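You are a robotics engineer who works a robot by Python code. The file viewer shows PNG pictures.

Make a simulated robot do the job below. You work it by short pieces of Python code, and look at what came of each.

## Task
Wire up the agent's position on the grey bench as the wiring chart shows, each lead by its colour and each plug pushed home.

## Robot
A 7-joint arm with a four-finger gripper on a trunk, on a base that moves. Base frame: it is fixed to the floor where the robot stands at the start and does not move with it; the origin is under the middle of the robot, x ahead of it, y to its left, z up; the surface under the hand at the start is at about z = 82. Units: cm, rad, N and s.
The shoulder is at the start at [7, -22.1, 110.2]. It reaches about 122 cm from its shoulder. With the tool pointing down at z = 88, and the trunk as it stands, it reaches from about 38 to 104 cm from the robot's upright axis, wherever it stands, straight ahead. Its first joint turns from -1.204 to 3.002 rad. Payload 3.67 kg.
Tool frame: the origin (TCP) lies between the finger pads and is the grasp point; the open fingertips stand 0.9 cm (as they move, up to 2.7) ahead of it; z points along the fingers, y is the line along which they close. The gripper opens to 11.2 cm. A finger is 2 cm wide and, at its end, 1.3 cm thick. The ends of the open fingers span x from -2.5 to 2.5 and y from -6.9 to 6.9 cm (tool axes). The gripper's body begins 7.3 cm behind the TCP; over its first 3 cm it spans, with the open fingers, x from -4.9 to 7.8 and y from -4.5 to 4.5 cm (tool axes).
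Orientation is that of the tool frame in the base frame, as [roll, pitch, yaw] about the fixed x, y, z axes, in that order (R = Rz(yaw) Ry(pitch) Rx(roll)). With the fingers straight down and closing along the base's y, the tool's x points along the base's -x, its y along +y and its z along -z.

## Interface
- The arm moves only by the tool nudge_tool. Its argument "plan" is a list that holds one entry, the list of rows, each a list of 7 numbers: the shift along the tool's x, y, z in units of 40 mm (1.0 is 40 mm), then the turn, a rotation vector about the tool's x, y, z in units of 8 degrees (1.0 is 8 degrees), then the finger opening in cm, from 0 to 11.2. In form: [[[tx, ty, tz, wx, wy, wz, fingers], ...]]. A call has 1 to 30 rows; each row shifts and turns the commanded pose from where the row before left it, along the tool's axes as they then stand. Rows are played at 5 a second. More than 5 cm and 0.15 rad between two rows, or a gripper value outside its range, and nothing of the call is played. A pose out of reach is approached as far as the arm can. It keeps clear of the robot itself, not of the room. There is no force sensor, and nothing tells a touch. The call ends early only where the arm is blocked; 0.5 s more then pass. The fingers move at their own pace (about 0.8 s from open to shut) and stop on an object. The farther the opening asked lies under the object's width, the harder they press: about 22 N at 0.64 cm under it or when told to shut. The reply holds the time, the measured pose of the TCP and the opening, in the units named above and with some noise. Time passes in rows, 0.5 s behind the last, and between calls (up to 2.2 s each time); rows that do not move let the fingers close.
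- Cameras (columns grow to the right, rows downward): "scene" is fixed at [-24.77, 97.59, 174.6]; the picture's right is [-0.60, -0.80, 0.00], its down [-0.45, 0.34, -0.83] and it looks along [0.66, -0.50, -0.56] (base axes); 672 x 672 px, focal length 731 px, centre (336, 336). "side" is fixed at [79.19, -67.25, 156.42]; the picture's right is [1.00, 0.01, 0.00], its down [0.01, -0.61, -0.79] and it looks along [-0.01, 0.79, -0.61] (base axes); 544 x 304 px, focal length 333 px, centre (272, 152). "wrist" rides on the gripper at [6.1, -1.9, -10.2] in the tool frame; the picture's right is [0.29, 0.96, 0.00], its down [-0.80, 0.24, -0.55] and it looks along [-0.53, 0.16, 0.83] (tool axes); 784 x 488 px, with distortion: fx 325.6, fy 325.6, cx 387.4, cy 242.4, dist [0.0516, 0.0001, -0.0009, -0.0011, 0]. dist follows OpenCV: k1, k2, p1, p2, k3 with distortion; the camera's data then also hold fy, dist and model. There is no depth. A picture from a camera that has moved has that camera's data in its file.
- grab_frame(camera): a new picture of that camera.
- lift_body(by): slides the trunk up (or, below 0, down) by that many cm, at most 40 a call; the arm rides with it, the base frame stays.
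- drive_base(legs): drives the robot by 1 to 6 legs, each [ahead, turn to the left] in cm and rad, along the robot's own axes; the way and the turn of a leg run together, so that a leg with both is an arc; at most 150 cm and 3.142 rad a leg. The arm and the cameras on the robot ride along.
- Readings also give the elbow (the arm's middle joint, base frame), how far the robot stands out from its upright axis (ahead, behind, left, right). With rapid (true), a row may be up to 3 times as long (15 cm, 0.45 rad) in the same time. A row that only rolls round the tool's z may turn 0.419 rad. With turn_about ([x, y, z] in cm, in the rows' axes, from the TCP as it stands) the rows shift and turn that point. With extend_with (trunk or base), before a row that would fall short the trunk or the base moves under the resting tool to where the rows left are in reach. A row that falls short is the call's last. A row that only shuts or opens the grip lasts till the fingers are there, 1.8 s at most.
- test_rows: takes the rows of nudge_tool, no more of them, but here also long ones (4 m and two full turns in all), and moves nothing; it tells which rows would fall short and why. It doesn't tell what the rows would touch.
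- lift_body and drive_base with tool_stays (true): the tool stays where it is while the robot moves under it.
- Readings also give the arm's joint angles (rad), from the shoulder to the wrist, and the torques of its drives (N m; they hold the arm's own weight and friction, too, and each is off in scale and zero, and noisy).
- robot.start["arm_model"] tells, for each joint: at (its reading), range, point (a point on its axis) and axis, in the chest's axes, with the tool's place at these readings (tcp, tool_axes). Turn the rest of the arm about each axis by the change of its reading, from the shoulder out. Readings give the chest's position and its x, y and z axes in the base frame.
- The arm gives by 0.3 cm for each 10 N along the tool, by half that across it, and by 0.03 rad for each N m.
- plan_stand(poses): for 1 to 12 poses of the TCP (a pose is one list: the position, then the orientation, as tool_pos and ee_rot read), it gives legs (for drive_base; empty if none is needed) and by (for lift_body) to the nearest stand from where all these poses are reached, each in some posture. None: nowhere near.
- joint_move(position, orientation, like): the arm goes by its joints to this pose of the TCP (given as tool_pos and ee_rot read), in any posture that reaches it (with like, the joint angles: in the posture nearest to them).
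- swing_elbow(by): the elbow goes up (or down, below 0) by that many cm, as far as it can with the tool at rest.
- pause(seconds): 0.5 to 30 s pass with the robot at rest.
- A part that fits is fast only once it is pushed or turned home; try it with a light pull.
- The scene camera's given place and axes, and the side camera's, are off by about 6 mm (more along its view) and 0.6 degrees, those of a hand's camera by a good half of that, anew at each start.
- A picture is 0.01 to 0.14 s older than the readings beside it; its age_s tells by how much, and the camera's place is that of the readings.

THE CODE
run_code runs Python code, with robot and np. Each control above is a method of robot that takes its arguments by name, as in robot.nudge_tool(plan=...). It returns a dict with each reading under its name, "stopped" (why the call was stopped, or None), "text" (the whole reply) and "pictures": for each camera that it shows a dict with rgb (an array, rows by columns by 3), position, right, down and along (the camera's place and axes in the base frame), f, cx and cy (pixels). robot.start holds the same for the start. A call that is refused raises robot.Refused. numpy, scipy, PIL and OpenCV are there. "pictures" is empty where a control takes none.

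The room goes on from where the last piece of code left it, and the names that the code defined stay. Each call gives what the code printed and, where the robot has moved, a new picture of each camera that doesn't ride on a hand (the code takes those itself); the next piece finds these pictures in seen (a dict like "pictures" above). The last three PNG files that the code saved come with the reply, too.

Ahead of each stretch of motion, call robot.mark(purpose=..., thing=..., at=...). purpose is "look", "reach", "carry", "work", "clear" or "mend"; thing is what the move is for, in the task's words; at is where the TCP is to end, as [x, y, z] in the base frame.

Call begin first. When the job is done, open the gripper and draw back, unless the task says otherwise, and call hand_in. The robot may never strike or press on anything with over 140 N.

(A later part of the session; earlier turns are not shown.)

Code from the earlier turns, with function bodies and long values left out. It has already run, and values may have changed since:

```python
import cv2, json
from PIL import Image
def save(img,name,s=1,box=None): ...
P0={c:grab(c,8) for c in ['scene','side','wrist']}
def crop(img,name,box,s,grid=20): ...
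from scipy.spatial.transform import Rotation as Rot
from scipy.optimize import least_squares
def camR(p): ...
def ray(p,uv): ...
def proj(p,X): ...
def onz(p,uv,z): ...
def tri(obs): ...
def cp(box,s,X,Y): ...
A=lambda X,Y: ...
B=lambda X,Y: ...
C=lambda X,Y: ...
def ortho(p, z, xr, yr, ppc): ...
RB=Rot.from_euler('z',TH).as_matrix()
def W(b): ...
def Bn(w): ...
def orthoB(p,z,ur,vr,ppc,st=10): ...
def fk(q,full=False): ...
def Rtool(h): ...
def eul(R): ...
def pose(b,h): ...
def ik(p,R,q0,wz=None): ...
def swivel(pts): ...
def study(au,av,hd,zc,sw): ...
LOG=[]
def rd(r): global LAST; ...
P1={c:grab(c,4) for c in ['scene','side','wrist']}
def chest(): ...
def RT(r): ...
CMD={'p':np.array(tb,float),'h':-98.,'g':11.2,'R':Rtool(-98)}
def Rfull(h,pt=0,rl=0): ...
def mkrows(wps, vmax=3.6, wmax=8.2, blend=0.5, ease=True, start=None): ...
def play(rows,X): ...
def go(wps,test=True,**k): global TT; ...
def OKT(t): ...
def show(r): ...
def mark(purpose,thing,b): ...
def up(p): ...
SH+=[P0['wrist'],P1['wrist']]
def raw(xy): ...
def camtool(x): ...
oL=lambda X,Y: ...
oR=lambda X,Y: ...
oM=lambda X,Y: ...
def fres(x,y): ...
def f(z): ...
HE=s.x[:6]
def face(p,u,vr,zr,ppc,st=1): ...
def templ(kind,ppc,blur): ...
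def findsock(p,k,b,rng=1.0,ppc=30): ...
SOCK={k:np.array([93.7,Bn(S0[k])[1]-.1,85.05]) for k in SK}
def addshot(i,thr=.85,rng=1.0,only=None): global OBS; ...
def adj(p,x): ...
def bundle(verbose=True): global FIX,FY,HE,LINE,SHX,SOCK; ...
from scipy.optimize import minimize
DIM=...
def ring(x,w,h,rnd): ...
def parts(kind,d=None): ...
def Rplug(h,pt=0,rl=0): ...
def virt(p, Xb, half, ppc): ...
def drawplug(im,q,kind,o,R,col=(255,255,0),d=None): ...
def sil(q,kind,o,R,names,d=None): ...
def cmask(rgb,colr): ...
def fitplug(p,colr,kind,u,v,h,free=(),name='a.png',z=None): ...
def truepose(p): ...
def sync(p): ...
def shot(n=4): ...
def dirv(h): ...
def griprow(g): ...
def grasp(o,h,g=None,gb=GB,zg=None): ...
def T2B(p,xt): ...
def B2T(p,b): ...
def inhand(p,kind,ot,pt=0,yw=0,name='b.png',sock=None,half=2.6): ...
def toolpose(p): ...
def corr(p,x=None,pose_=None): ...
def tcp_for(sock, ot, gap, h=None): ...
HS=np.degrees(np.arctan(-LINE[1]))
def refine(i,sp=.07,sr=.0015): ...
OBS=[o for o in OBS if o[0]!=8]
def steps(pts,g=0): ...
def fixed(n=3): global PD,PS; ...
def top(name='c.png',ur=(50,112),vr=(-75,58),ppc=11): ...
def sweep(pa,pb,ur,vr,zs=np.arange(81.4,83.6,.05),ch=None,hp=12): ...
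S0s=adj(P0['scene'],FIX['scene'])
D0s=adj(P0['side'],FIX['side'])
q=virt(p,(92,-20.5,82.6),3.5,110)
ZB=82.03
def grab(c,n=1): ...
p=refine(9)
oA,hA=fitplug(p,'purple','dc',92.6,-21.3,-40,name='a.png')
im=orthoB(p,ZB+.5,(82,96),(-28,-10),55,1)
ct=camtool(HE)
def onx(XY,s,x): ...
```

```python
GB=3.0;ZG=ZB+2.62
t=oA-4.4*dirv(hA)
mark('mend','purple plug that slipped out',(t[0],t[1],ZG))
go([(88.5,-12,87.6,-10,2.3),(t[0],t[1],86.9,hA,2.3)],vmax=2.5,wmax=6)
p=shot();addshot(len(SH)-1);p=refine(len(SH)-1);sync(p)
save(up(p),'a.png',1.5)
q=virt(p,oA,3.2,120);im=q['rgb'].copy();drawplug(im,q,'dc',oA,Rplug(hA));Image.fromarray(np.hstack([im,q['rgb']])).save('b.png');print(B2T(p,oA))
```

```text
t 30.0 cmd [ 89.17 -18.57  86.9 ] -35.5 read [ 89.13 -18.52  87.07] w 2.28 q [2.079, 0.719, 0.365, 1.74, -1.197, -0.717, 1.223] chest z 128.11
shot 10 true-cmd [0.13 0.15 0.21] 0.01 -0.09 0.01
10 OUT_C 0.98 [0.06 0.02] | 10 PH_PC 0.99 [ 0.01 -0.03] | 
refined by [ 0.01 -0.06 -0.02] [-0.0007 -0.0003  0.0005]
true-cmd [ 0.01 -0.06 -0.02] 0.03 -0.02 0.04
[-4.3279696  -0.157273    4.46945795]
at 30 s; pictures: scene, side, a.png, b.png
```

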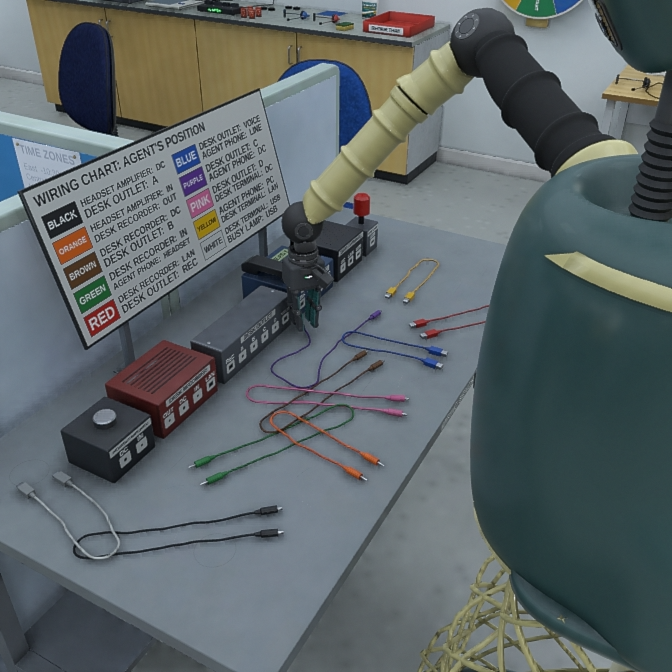

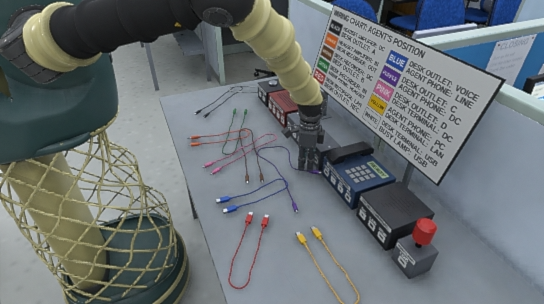

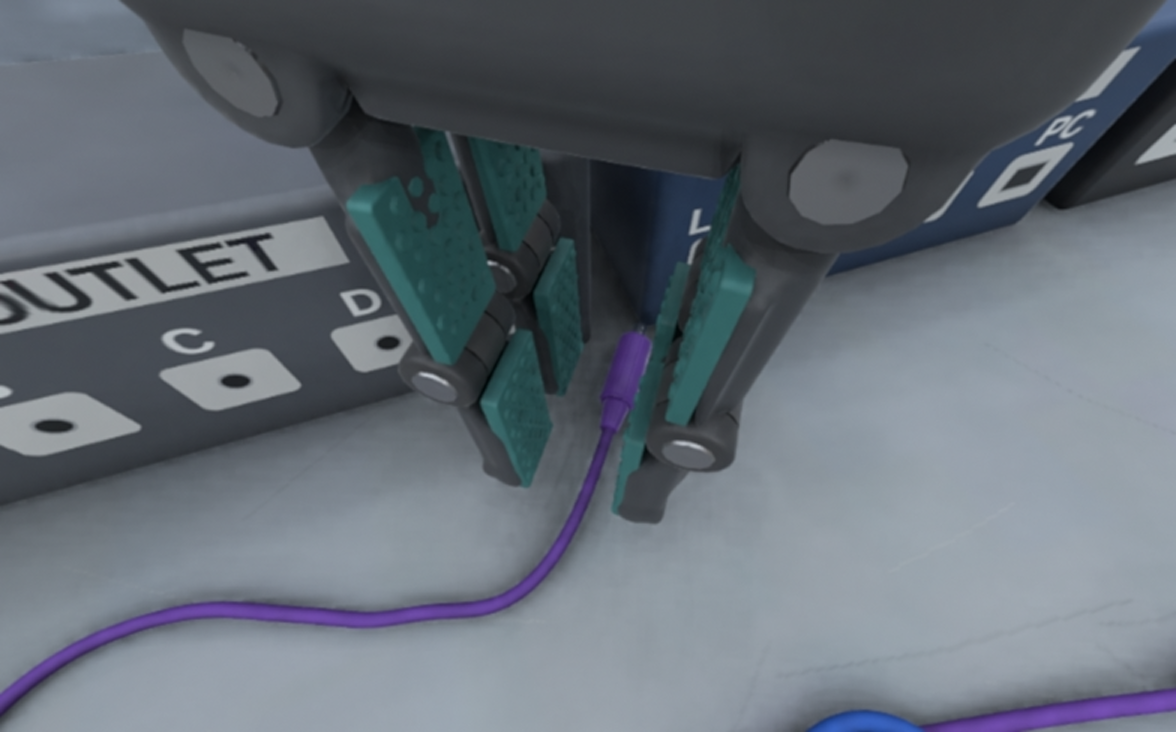

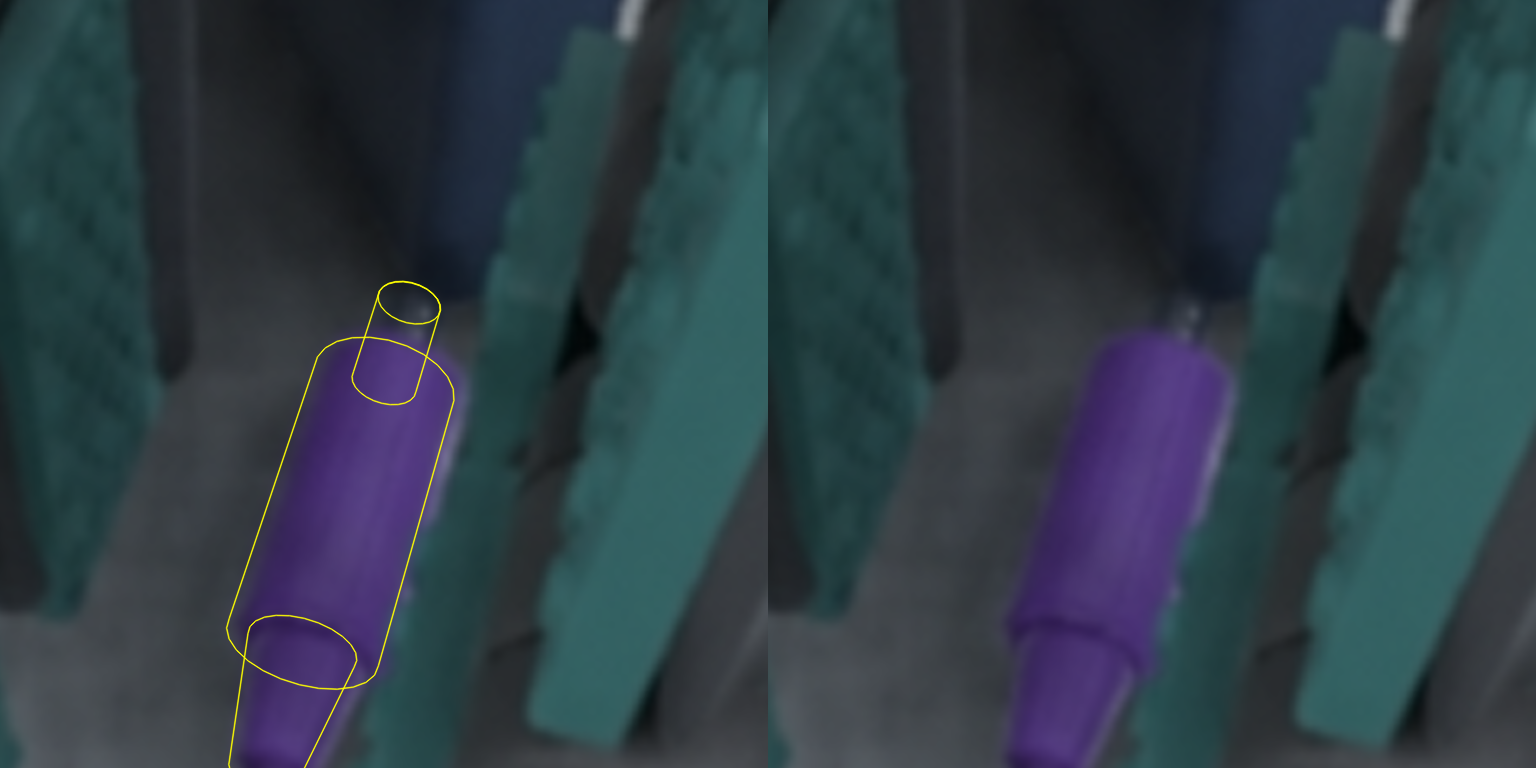

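```python
oA,hA=fitplug(p,'purple','dc',oA[0],oA[1],hA,name=None)
p=grasp(oA,hA,gb=4.4,zg=ZG+.15)
print(B2T(p,oA))
if LAST['gripper_width']>.5:
    t=CMD['p']-2.6*dirv(-25);mark('mend','purple plug, drawn back from the devices',t)
    go([(t[0],t[1],CMD['p'][2]+.03,-27,0)],vmax=1.2)
    p=shot();addshot(len(SH)-1)
save(up(p),'a.png',1.5);inhand(p,'dc',[-4.4,0,CMD['p'][2]-82.63])
```

```text
purple front [ 92.77 -21.18  82.63] h -35.2 fill 0.96 {}
t 31.9 cmd [ 89.17 -18.65  84.8 ] -35.2 read [ 88.95 -18.79  84.66] w 1.22 q [2.037, 0.717, 0.368, 1.724, -1.21, -0.691, 1.22] chest z 128.14
shot 11 true-cmd [-0.13  0.12 -0.13] 0.1 0.14 -0.04
[-4.5771403  -0.03389367  2.02544851]
t 33.2 cmd [ 86.69 -17.43  84.7 ] -27.0 read [ 86.67 -17.82  84.79] w 1.22 q [2.061, 0.719, 0.346, 1.789, -1.26, -0.674, 1.145] chest z 128.14
shot 12 true-cmd [ 0.06 -0.22  0.03] 0.14 0.19 0.14
12 OUT_B 0.95 [ 0.13 -0.01] | 12 OUT_C 0.98 [ 0.1  -0.01] |
at 33 s; pictures: scene, side, a.png, b.png
```

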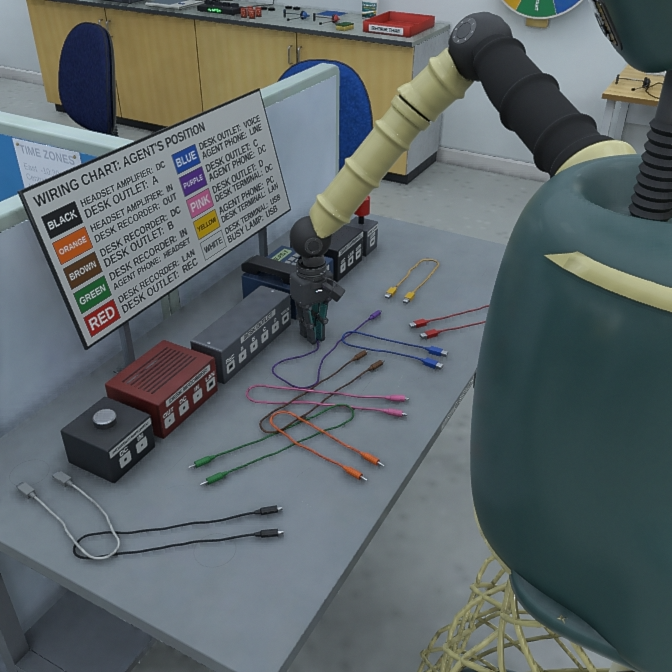

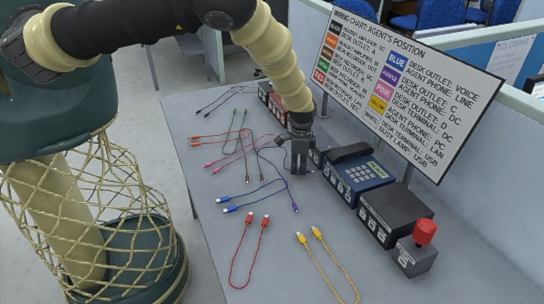

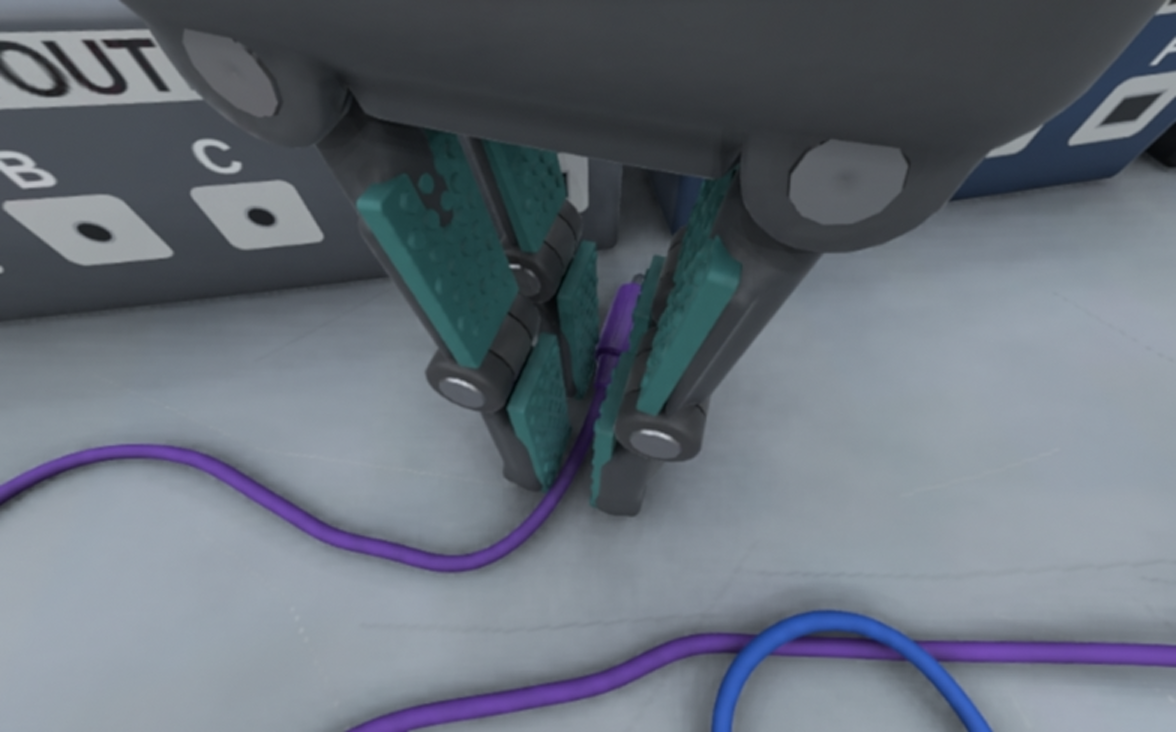

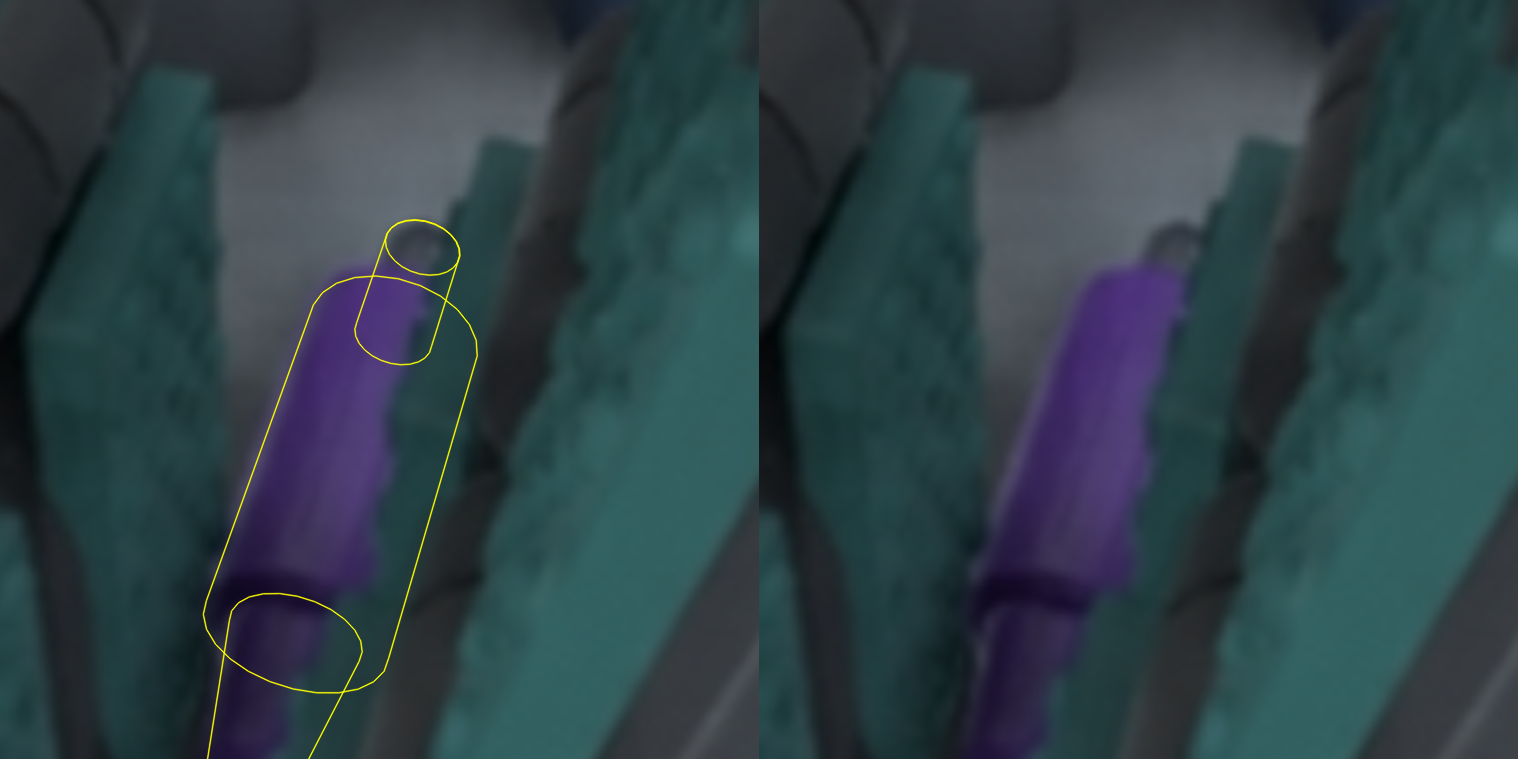

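```python
# from here on CMD is the pure commanded pose; OFFS holds measured minus commanded
CMD['p']=CMD['p']-[.05,0,-.05];CMD['pt']=.05;CMD['rl']=.05;CMD['h']-=.05
OFFS=[np.zeros(6)]*2
def offset(p):
    t,h,pt,rl=truepose(p);return np.r_[t-CMD['p'],(h-CMD['h']+180)%360-180,pt-CMD['pt'],rl-CMD['rl']]
def shot(n=3,contact=False):
    global OFF,CUR
    p=grab('wrist',n);p['cmd']=dict(CMD);p['read']=LOG[-1];SH.append(p);i=len(SH)-1;print('shot',i,end=': ')
    addshot(i,.93,.6);p=refine(i,.06);OFF=offset(p);print('offset',OFF.round(2))
    if not contact: OFFS.append(OFF)
    CUR=p;return p
def pred(beta):
    m=np.mean(OFFS[-10:],0);return (m+beta*(OFF-m))[:4]
def go(wps,beta=0,test=True,tail=None,**k):
    o=pred(beta);wps=[tuple(np.array(w[:4],float)-o)+tuple(w[4:]) for w in wps]
    rows,X=mkrows(wps,**k)
    if test and len(rows)>6:
        for j in(1,):
            rr=rows if len(rows)<=30 else mkrows(wps,**dict(k,vmax=k.get('vmax',3.6)*len(rows)/28,wmax=k.get('wmax',8.2)*len(rows)/28))[0]
            t=robot.test_rows(plan=[rr])['text']
            if 'every row is in reach' not in t: print(t);raise RuntimeError('test')
    for g in(tail or []):
        rows.append([0,0,0,0,0,0,g]);x=X[-1].copy();x[4]=g;X=np.r_[X,[x]]
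    r=play(rows,X);show(r);return r
def steps(pts,g=0,beta=1):
    o=pred(beta);rows=[];X=[];s=dict(CMD)
    for w in pts:
        w=tuple(w)+((HS,g) if len(w)==3 else ());w=tuple(np.array(w[:4],float)-o)+tuple(w[4:])
        r_,x_=mkrows([w],ease=False,start=s,vmax=4.5);rows+=r_;X+=list(x_[1:] if X else x_);x=x_[-1];s=dict(p=x[:3],h=x[3],g=x[4],pt=x[5],rl=x[6])
    r=play(rows,np.array(X));show(r);return r
def grasp(o,h,g=None,gb=None,zg=None):
    gb=gb or GB;h=CMD['h']+(h-CMD['h']+180)%360-180;t=o-gb*dirv(h);g=g or CMD['g'];zg=zg or ZG
    go([(t[0],t[1],min(zg+1.6,CMD['p'][2]),h,g),(t[0],t[1],zg,h,g)],beta=.4,vmax=1.8,wmax=5,tail=[g,0])
    return shot(contact=True)
ZG=ZB+2.66
addshot(12,.93,.6);p=refine(12);OFF=offset(p);print(OFF)
oA=T2B(p,[-4.5,0,2.05]);oA[2]=82.63;hA=truepose(p)[1];t=oA-GB*dirv(hA)
mark('mend','purple plug, new grip on its body',(t[0],t[1],ZG))
griprow(1.9)
go([(t[0],t[1],ZG+.08,hA,1.9)],beta=.5,vmax=.8)
p=shot();oA,hA=fitplug(p,'purple','dc',oA[0],oA[1],hA);print(B2T(p,oA))
```

```text
12 OUT_B 0.95 [ 0.13 -0.01] | 12 OUT_C 0.98 [ 0.1  -0.01] | 
refined by [ 0.06 -0.07 -0.03] [-0.0003 -0.     -0.0004]
[ 0.11332882 -0.0651447  -0.08393108  0.02862116  0.13689162  0.10746527]
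t 35.0 cmd [ 88.09 -18.36  84.81] -26.9 read [ 88.21 -18.54  84.72] w 1.88 q [2.039, 0.728, 0.375, 1.744, -1.239, -0.7, 1.103] chest z 128.32
shot 13: 13 OUT_C 0.98 [0.   0.01] | 
refined by [-0.   -0.01 -0.01] [-0.  0. -0.]
offset [ 0.18 -0.13 -0.07 -0.07  0.27  0.13]
purple front [ 91.27 -20.32  82.63] h -28.3 fill 0.83 {}
[-3.50777473 -0.26063533  2.09570692]
at 35 s; pictures: scene, side, a.png
```

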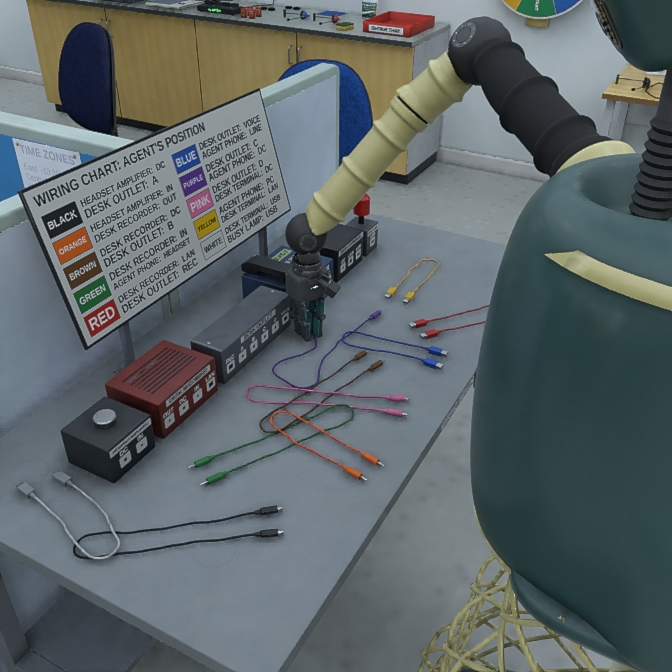

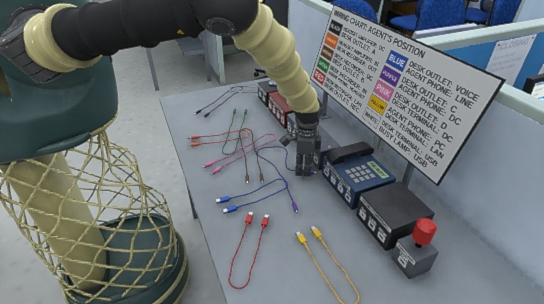

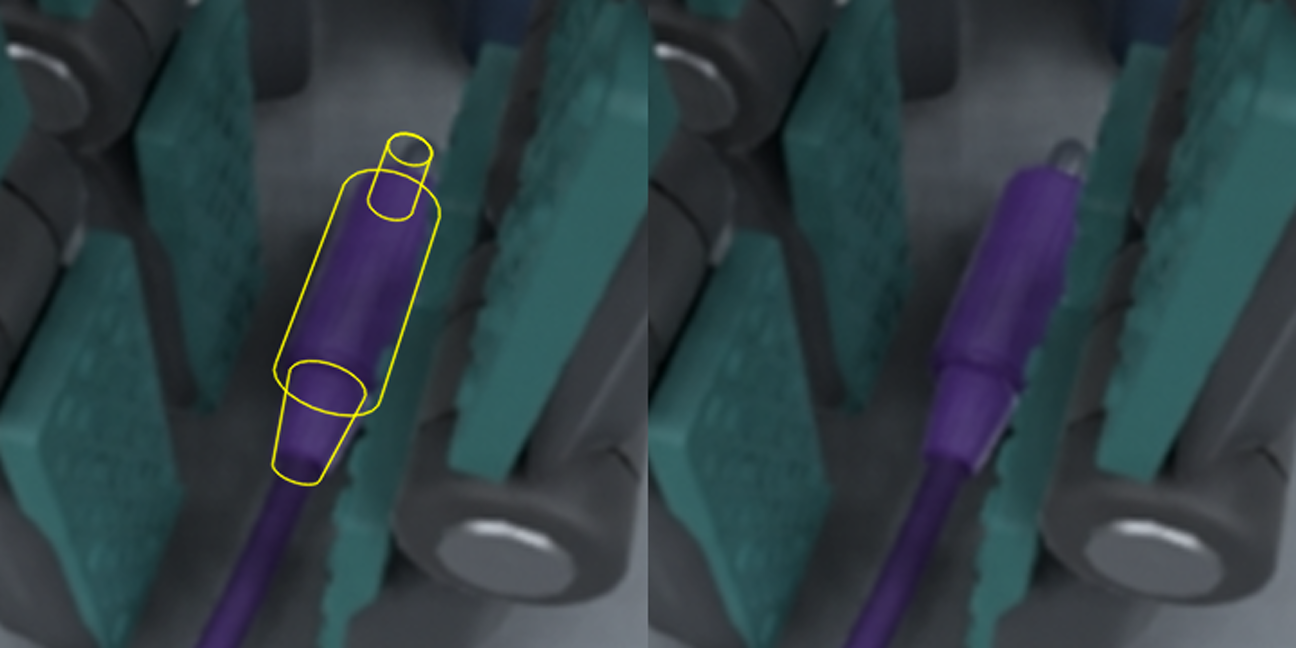

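```python
def fithand(p,colr,kind,ot,pt=0,free=(0,),name='b.png',sock=None):
    # free: 0 x, 1 y, 2 z, 3 pitch, 4 yaw ; the right-hand finger hides a part and is left out
    t,R=toolpose(p);Rb0=RB.T@R@np.diag([-1,1,-1.]);q=virt(p,T2B(p,np.array(ot)+[1.2,0,0]),2.8,70);M=cmask(q['rgb'],colr)
    w=DIM[kind]['w'];e=proj(q,W([T2B(p,[x_,-w/2+.09,-1.3]) for x_ in(-2.5,2.5)]));n=q['rgb'].shape[0];yy,xx=np.mgrid[:n,:n]
    V=(xx<e[0,0]+(yy-e[0,1])*(e[1,0]-e[0,0])/(e[1,1]-e[0,1])-3).astype(np.float32)
    x0=np.r_[ot,pt/20,0.];fr=list(free)
    def un(x):
        y=x0.copy();y[fr]=x;return y
    def cost(x):
        y=un(x);S=sil(q,kind,T2B(p,y[:3]),Rb0@Rplug(y[4]*20,y[3]*20),('body','relief'));return np.mean(V*cv2.GaussianBlur(S,(0,0),2)*(1-2*M))
    x=x0[fr]
    for st in(.25,.06): x=minimize(cost,x,method='Nelder-Mead',options=dict(initial_simplex=np.r_[[x],x+st*np.eye(len(x))],xatol=.003,fatol=1e-7)).x
    y=un(x);print('in hand',y[:3].round(2),'pitch',round(y[3]*20,1),'yaw',round(y[4]*20,1))
    if name: inhand(p,kind,y[:3],y[3]*20,y[4]*20,name=name,sock=sock)
    return y[:3]
t=T2B(p,[-.55,-.1,0])
go([(t[0],t[1],ZG-.02,truepose(p)[1],1.9)],beta=.7,tail=[0]);p=shot(contact=True)
OT=np.array([-3,0,truepose(p)[0][2]-82.63]);OT=fithand(p,'purple','dc',OT);fithand(p,'purple','dc',OT,free=(0,1),name=None)
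REF=p
```

```text
t 36.2 cmd [ 88.57 -18.73  84.73] -26.9 read [ 88.53 -18.75  84.65] w 1.19 q [2.033, 0.73, 0.379, 1.731, -1.232, -0.7, 1.091] chest z 128.32
shot 14: 14 OUT_C 0.98 [0.04 0.06] | 14 PH_DC 0.97 [ 0.06 -0.  ] | 
refined by [-0.01 -0.06 -0.02] [-0.0016 -0.0005  0.0006]
offset [ 0.11 -0.   -0.04  0.11  0.17  0.11]
in hand [-3.14  0.    2.06] pitch 0.0 yaw 0.0
in hand [-3.12 -0.02  2.06] pitch 0.0 yaw 0.0
at 36 s; pictures: scene, side, b.png
```

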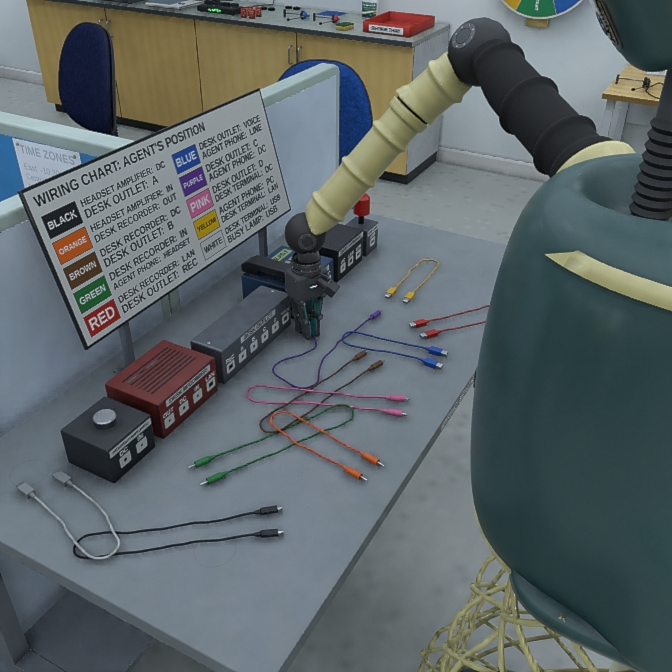

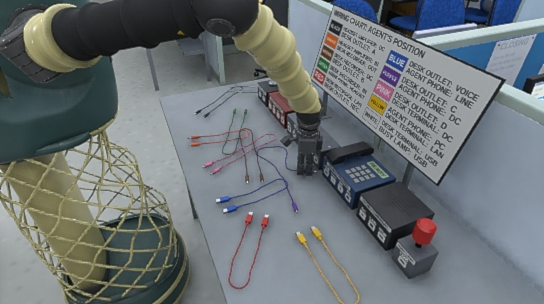

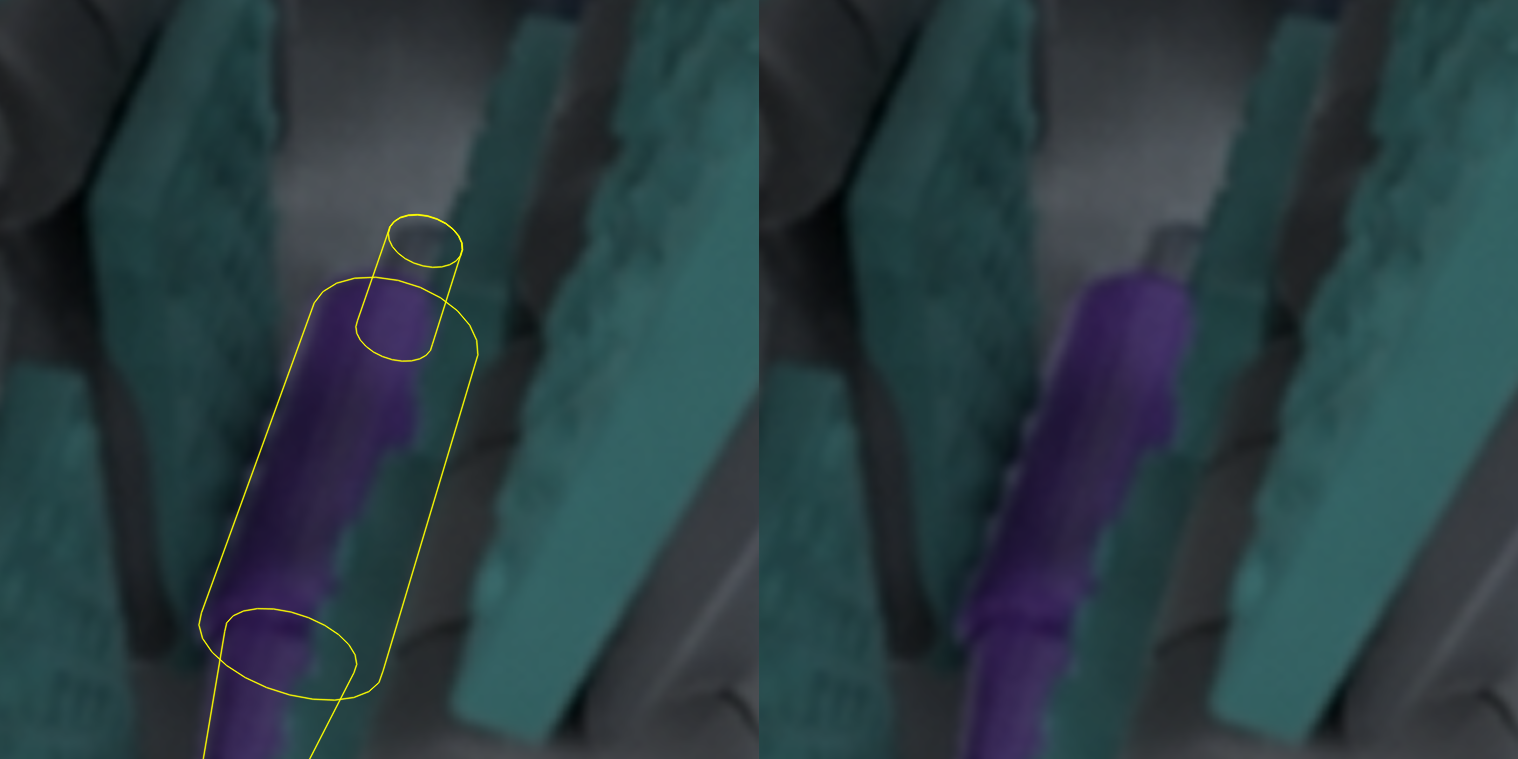

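```python
HS=np.degrees(np.arctan(-LINE[1]))
def err(p,sock,kind):
    tip=T2B(p,OT+[-DIM[kind]['nl'],0,0])-SOCK[sock];fr=T2B(p,OT)-SOCK[sock]
    print('tip-socket',tip.round(2),'body front gap',round(-fr[0],2));return tip
t=tcp_for('OUT_C',OT,.9+.25)
mark('carry','purple plug to desk outlet C',tcp_for('OUT_C',OT,0))
c=CMD['p']
go([(c[0]-.8,c[1]+.5,86.6,-22,0),(t[0]-2,t[1],t[2],HS,0),(*t,HS,0)],vmax=2.5,wmax=6)
p=shot();fithand(p,'purple','dc',OT,sock='OUT_C');err(p,'OUT_C','dc')
```

```text
t 38.1 cmd [89.28 -8.98 87.12] 0.1 read [89.42 -8.99 87.17] w 1.24 q [2.025, 0.635, 0.48, 1.784, -1.269, -0.745, 0.805] chest z 128.17
shot 15: 15 REC_LAN 0.96 [ 0.41 -0.11] | 15 OUT_REC 0.95 [ 0.28 -0.09] | 15 OUT_VOICE 0.96 [ 0.01 -0.05] | 
refined by [ 0.13 -0.07 -0.08] [-0.0001  0.     -0.0014]
offset [ 0.19 -0.01  0.07 -0.41 -0.03  0.09]
in hand [-3.14  0.    2.06] pitch 0.0 yaw 0.0
tip-socket [-0.12  0.01  0.1 ] body front gap 1.02
at 38 s; pictures: scene, side, b.png
```

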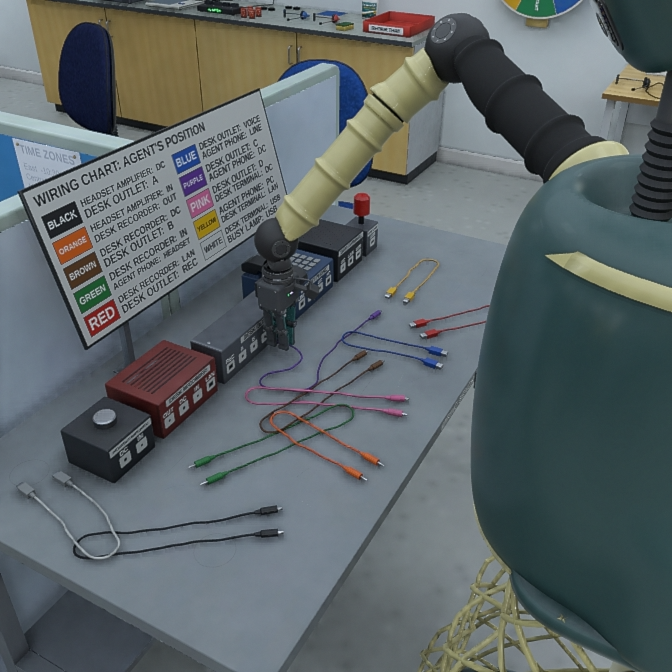

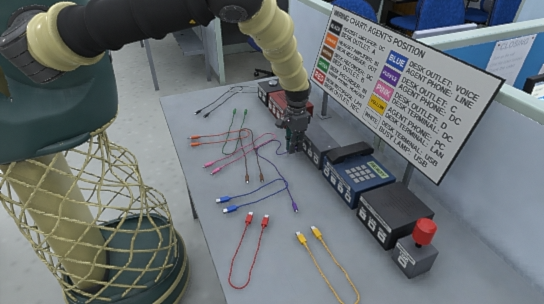

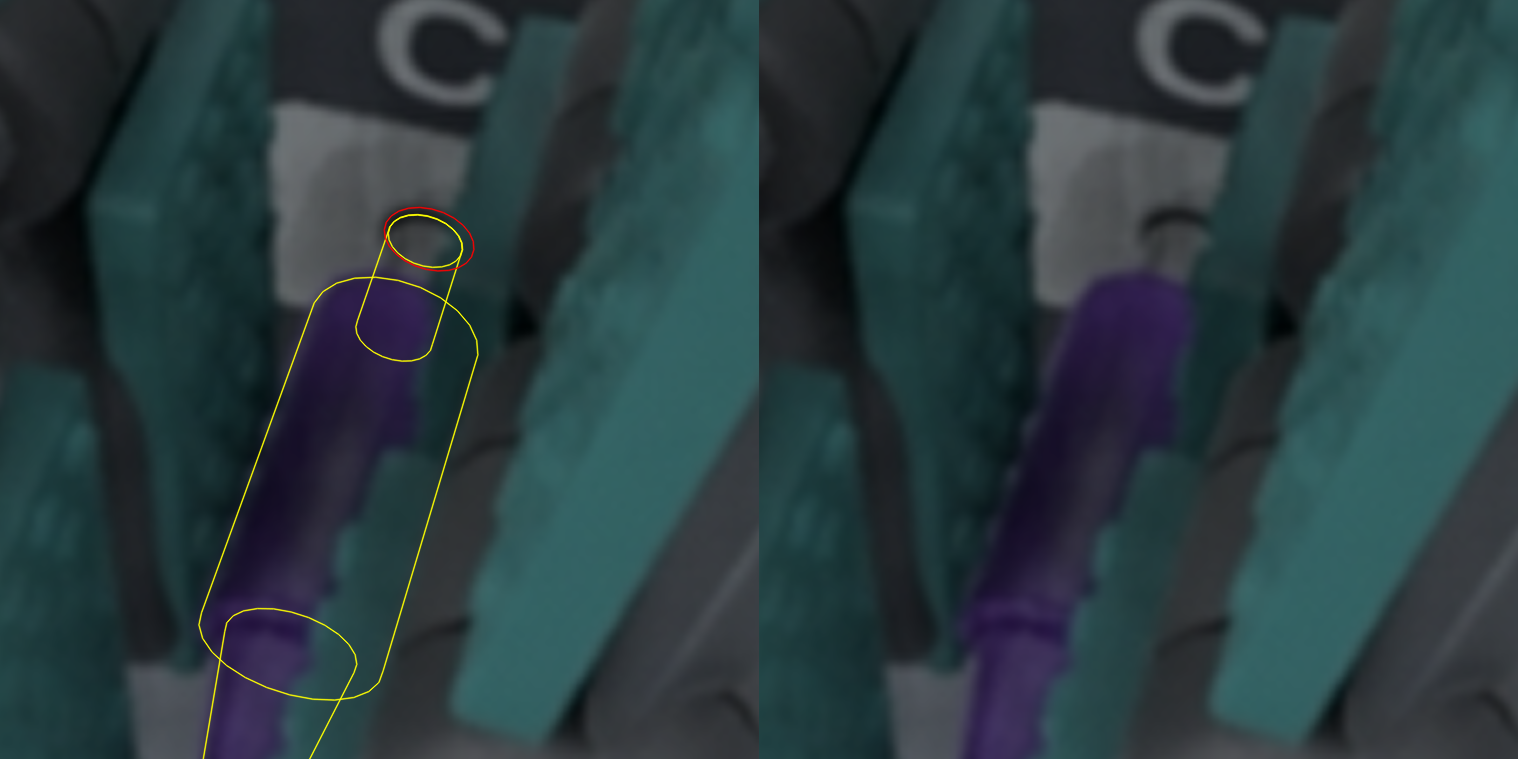

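```python
def refine(i,sp=.08,sr=.002):
    p=SH[i];p.pop('tool',None);t,R=toolpose(p);l=[(k,uv) for c,k,uv in OBS if c==i]
    r=p.get('read')
    if r:   # blend the camera's pose with the two other readings
        a,b=fk(np.array(r['joint angles']));Rc=np.array(r['chest axes']).T
        tf=CH0+[0,0,r['chest position'][2]*.3+.7*CHZ]+RC0@a
        if np.linalg.norm(np.array(r['tool_pos'])-t)<.45: t=.6*t+.4*np.array(r['tool_pos'])
    if not l: return corr(p,None,(t,R))
    X=W([SOCK[k] for k,_ in l]);U=np.array([u for _,u in l])
    cam=lambda x:corr(p,None,(t+x[:3],Rot.from_rotvec(x[3:]).as_matrix()@R))
    s=least_squares(lambda x:np.r_[(proj(cam(x),X)-U).ravel()/.25,x[:3]/sp,x[3:]/sr],np.zeros(6))
    print('refined by',Bn(s.x[:3]).round(2),s.x[3:].round(4),'res',np.abs(s.fun[:-6]).max().round(1));return cam(s.x)
CH0=np.mean([l['chest position'] for l in LOG[1:]],0);CHZ=CH0[2];CH0[2]=0;RC0=np.mean([np.array(l['chest axes']).T for l in LOG[1:]],0)
print(np.std([l['chest position'] for l in LOG[1:]],0),CHZ)
bundle();HS=np.degrees(np.arctan(-LINE[1]))
p=refine(15);OFF=offset(p);err(p,'OUT_C','dc')
mark('work','push the purple plug home in desk outlet C',tcp_for('OUT_C',OT,0))
steps([tcp_for('OUT_C',OT,g_) for g_ in(.95,.78,.58)],beta=.8)
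p=shot(contact=True);fithand(p,'purple','dc',OT,sock='OUT_C');err(p,'OUT_C','dc');print(LOG[-2]['joint torques'],LAST['joint torques'])
```

```text
[0.05848862 0.05347611 0.1045886 ] 128.2142857142857
HE [ 0.2632 -0.0006  0.08   -0.0014  0.0023  0.0023] [0.0396 0.0225 0.0771 0.0011 0.0014 0.0013] [5.59 1.62 0.9  2.67 2.47 0.51]
line [ 9.35808e+01 -1.90000e-03  8.50849e+01] [0.0492 0.0013 0.089 ]
v [ 34.76  30.55  22.96  18.74  14.52  10.34   3.62  -0.59  -4.78  -8.98
 -13.21 -17.39 -24.55 -28.75 -32.94 -37.13 -44.61 -48.79 -52.99 -61.28] [-4.21 -7.59 -4.23 -4.22 -4.17 -6.72 -4.21 -4.19 -4.21 -4.22 -4.18 -7.16
 -4.2  -4.19 -4.19 -7.48 -4.18 -4.2  -8.29]
{'scene': array([-0.088, -0.423, -0.155, -0.006,  0.006, -0.002]), 'side': array([-0.105, -0.028,  0.287, -0.002, -0.002,  0.004])}
0 [0.01 0.   0.01] [ 0.0002 -0.0004  0.0005]
1 [-0.03  0.01 -0.02] [-0.      0.0014 -0.0001]
2 [-0.02  0.01 -0.01] [-0.0003  0.0001  0.0006]
4 [-0.03  0.04 -0.01] [ 0.0003  0.0002 -0.0003]
5 [ 0.01 -0.02  0.  ] [ 0.0001 -0.     -0.0001]
6 [-0.    0.03  0.01] [-0.0008 -0.0003 -0.0004]
7 [-0.01 -0.02  0.08] [0.0013 0.0003 0.0007]
9 [ 0.03  0.07 -0.  ] [ 0.0008  0.0003 -0.0015]
10 [ 0.   -0.02 -0.  ] [-0.0005 -0.0002  0.0004]
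12 [ 0.04 -0.04 -0.  ] [-0.      0.     -0.0003]
13 [-0.01  0.03  0.01] [ 0.0001 -0.      0.0001]
14 [-0.03 -0.03  0.  ] [-0.0012 -0.0004  0.0006]
15 [ 0.11 -0.05 -0.06] [ 0.0001  0.0001 -0.0013]
rms 0.37 max 2.3
refined by [ 0.08 -0.02 -0.02] [ 0.0003  0.0001 -0.0014] res 0.2
tip-socket [-0.11  0.    0.08] body front gap 1.01
t 38.9 cmd [89.72 -9.   87.07] 0.5 read [89.51 -8.97 87.2 ] w 1.24 q [2.023, 0.635, 0.482, 1.78, -1.267, -0.747, 0.792] chest z 128.17
shot 16: 16 REC_LAN 0.98 [-0.06  0.04] | 16 OUT_REC 0.97 [-0.07  0.04] | 16 OUT_VOICE 0.97 [-0.06  0.01] | 
refined by [ 0.05  0.02 -0.01] [-0.001  -0.0005 -0.    ] res 0.3
offset [-0.09 -0.01  0.14 -0.27 -0.09  0.05]
in hand [-3.16  0.    2.06] pitch 0.0 yaw 0.0
tip-socket [ 0.08 -0.01  0.07] body front gap 0.82
[29.2, -2.64, 15.48, -4.87, 0.14, 0.29, -0.38] [27.7, -2.57, 14.98, -7.26, -0.59, 0.49, -0.38]
at 39 s; pictures: scene, side, b.png
```

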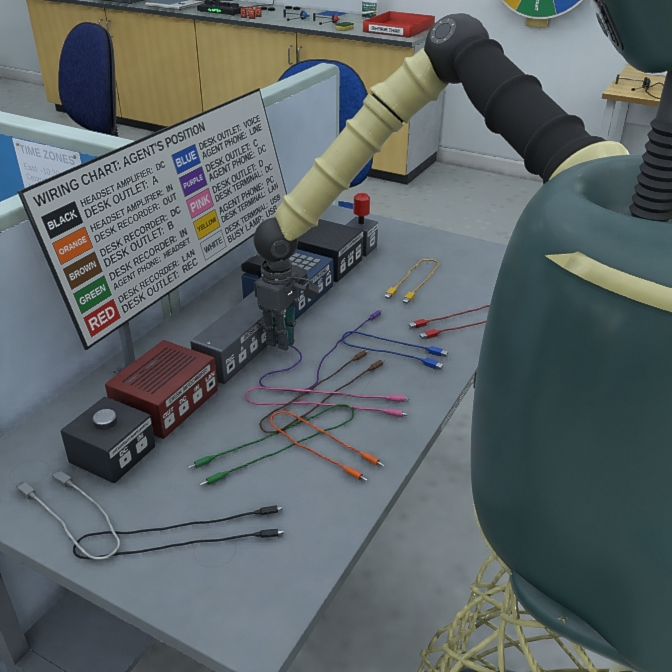

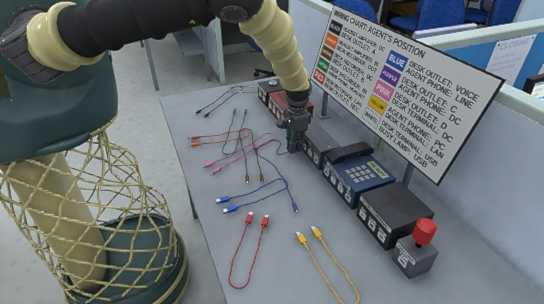

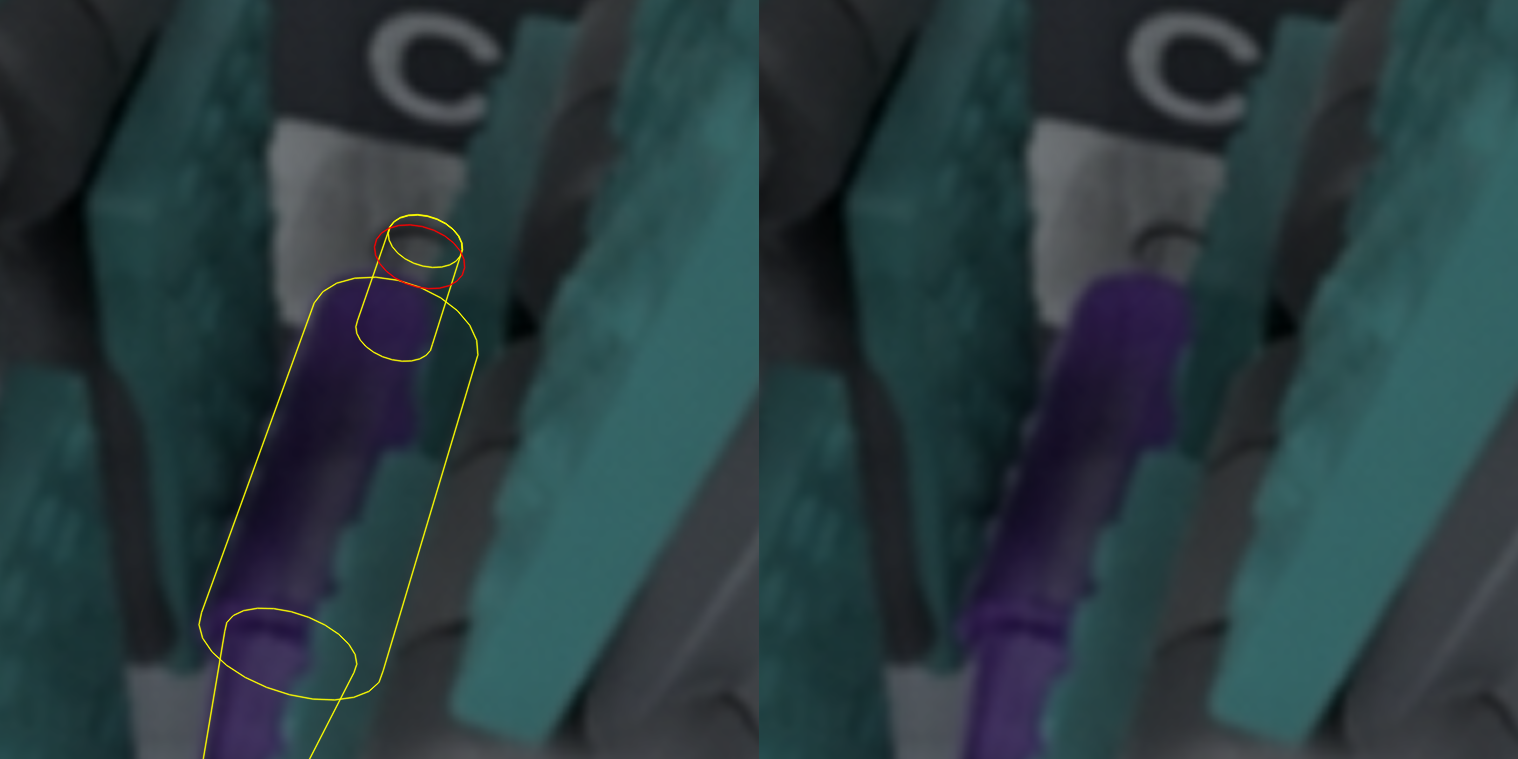

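```python
def force(r,r0):
    q=np.array(r['joint angles']);a0=fk(q)[0];J=np.array([(fk(q+1e-4*e)[0]-a0)/1e-4 for e in np.eye(7)])/100
    F=np.linalg.lstsq(J[:6]*np.array([1,1,1,1,2,2])[:,None],(np.array(r['joint torques'])-r0['joint torques'])[:6]*[1,1,1,1,2,2],rcond=None)[0];return Bn(RC0@F).round(1)
def rel(ds,g=0):
    # small steps from the commanded pose, in bench axes
    rows=[];X=[np.r_[CMD['p'],CMD['h'],CMD['g'],CMD['pt'],CMD['rl']]];R=Rfull(CMD['h'],CMD['pt'],CMD['rl'])
    for d in ds:
        gg=d[3] if len(d)>3 else g
        rows.append([float(x) for x in np.r_[R.T@W(d[:3])/4,0,0,0,gg]]);x=X[-1].copy();x[:3]+=d[:3];x[4]=gg;X.append(x)
    r=play(rows,np.array(X));show(r);return r
FREE=LOG[-2];print(force(LAST,FREE))
rel([(.2,0,-.02),(.2,0,0)])
p=shot(contact=True);fithand(p,'purple','dc',OT,sock='OUT_C');err(p,'OUT_C','dc');print(force(LAST,FREE))
```

```text
[ 4.4 -1.1 -4.7]
t 39.6 cmd [90.12 -9.   87.05] 0.5 read [89.68 -9.1  87.14] w 1.2 q [2.018, 0.632, 0.485, 1.77, -1.26, -0.75, 0.785] chest z 128.07
shot 17: 17 REC_LAN 0.97 [ 0.01 -0.15] | 17 OUT_REC 0.97 [-0.01 -0.13] | 17 OUT_VOICE 0.97 [-0.01 -0.07] | 
refined by [0.08 0.05 0.08] [ 0.0013  0.     -0.0009] res 0.2
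offset [-0.24 -0.01  0.15 -0.33  0.1   0.15]
in hand [-3.17  0.    2.06] pitch 0.0 yaw 0.0
tip-socket [ 0.32 -0.02  0.05] body front gap 0.58
[11.4 -1.1 -5.9]
at 40 s; pictures: scene, side, b.png
```

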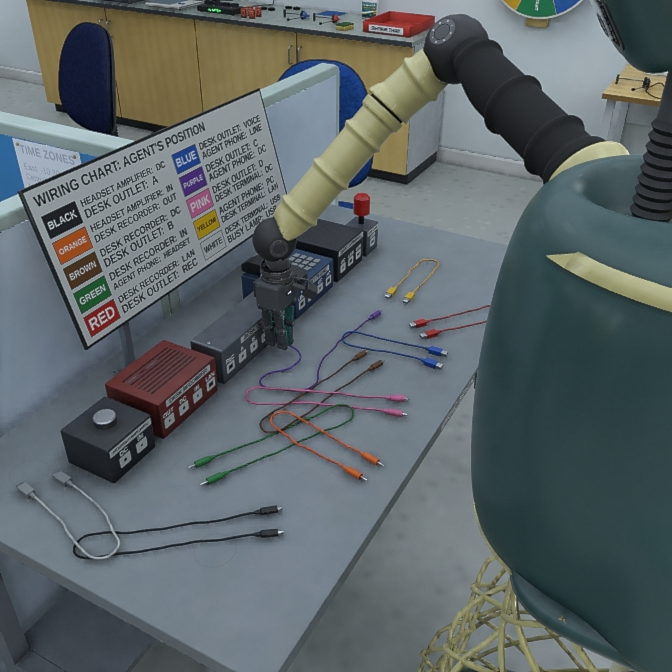

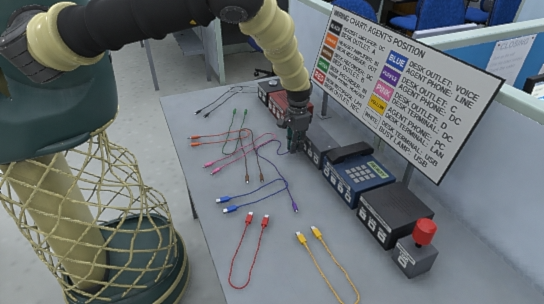

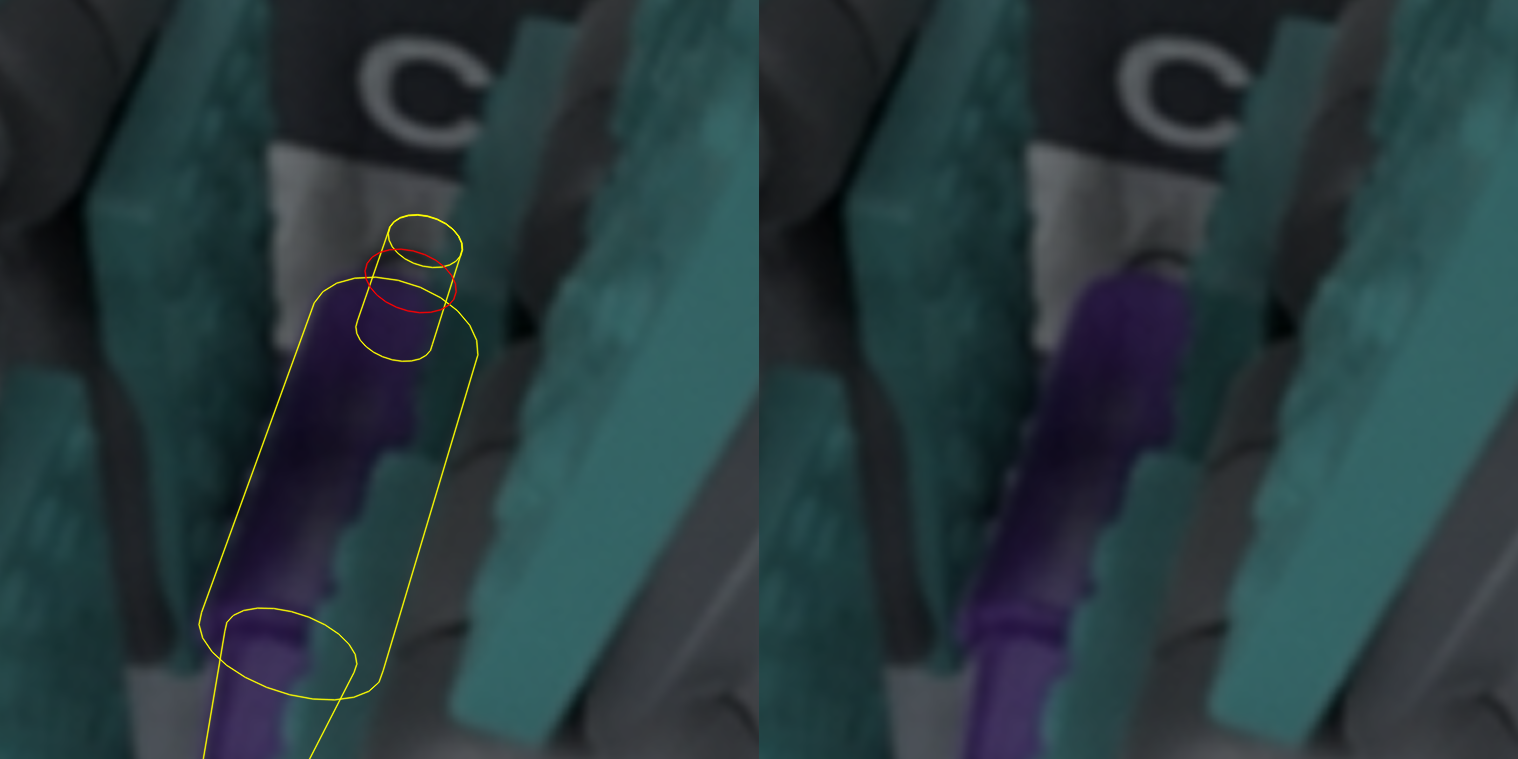

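```python
rel([(.1,0,.12),(.25,0,.02),(.25,0,0),(.1,0,0)])
p=shot(contact=True);fithand(p,'purple','dc',OT,sock='OUT_C');err(p,'OUT_C','dc');print(force(LAST,FREE))
```

```text
t 40.5 cmd [90.82 -9.   87.19] 0.5 read [90.38 -9.05 87.19] w 1.2 q [2.011, 0.628, 0.492, 1.752, -1.241, -0.763, 0.766] chest z 128.07
shot 18: 18 REC_LAN 0.97 [ 0.18 -0.02] | 18 OUT_REC 0.97 [ 0.15 -0.03] | 18 OUT_VOICE 0.97 [ 0.08 -0.05] | 
refined by [ 0.01 -0.04  0.02] [-0.0008 -0.0004  0.0001] res 0.1
offset [-0.49 -0.    0.06 -0.37  0.57  0.14]
in hand [-3.16  0.    2.06] pitch 0.0 yaw 0.0
tip-socket [ 0.76 -0.01  0.06] body front gap 0.14
[21.1 -1.7 -7.2]
at 41 s; pictures: scene, side, b.png
```

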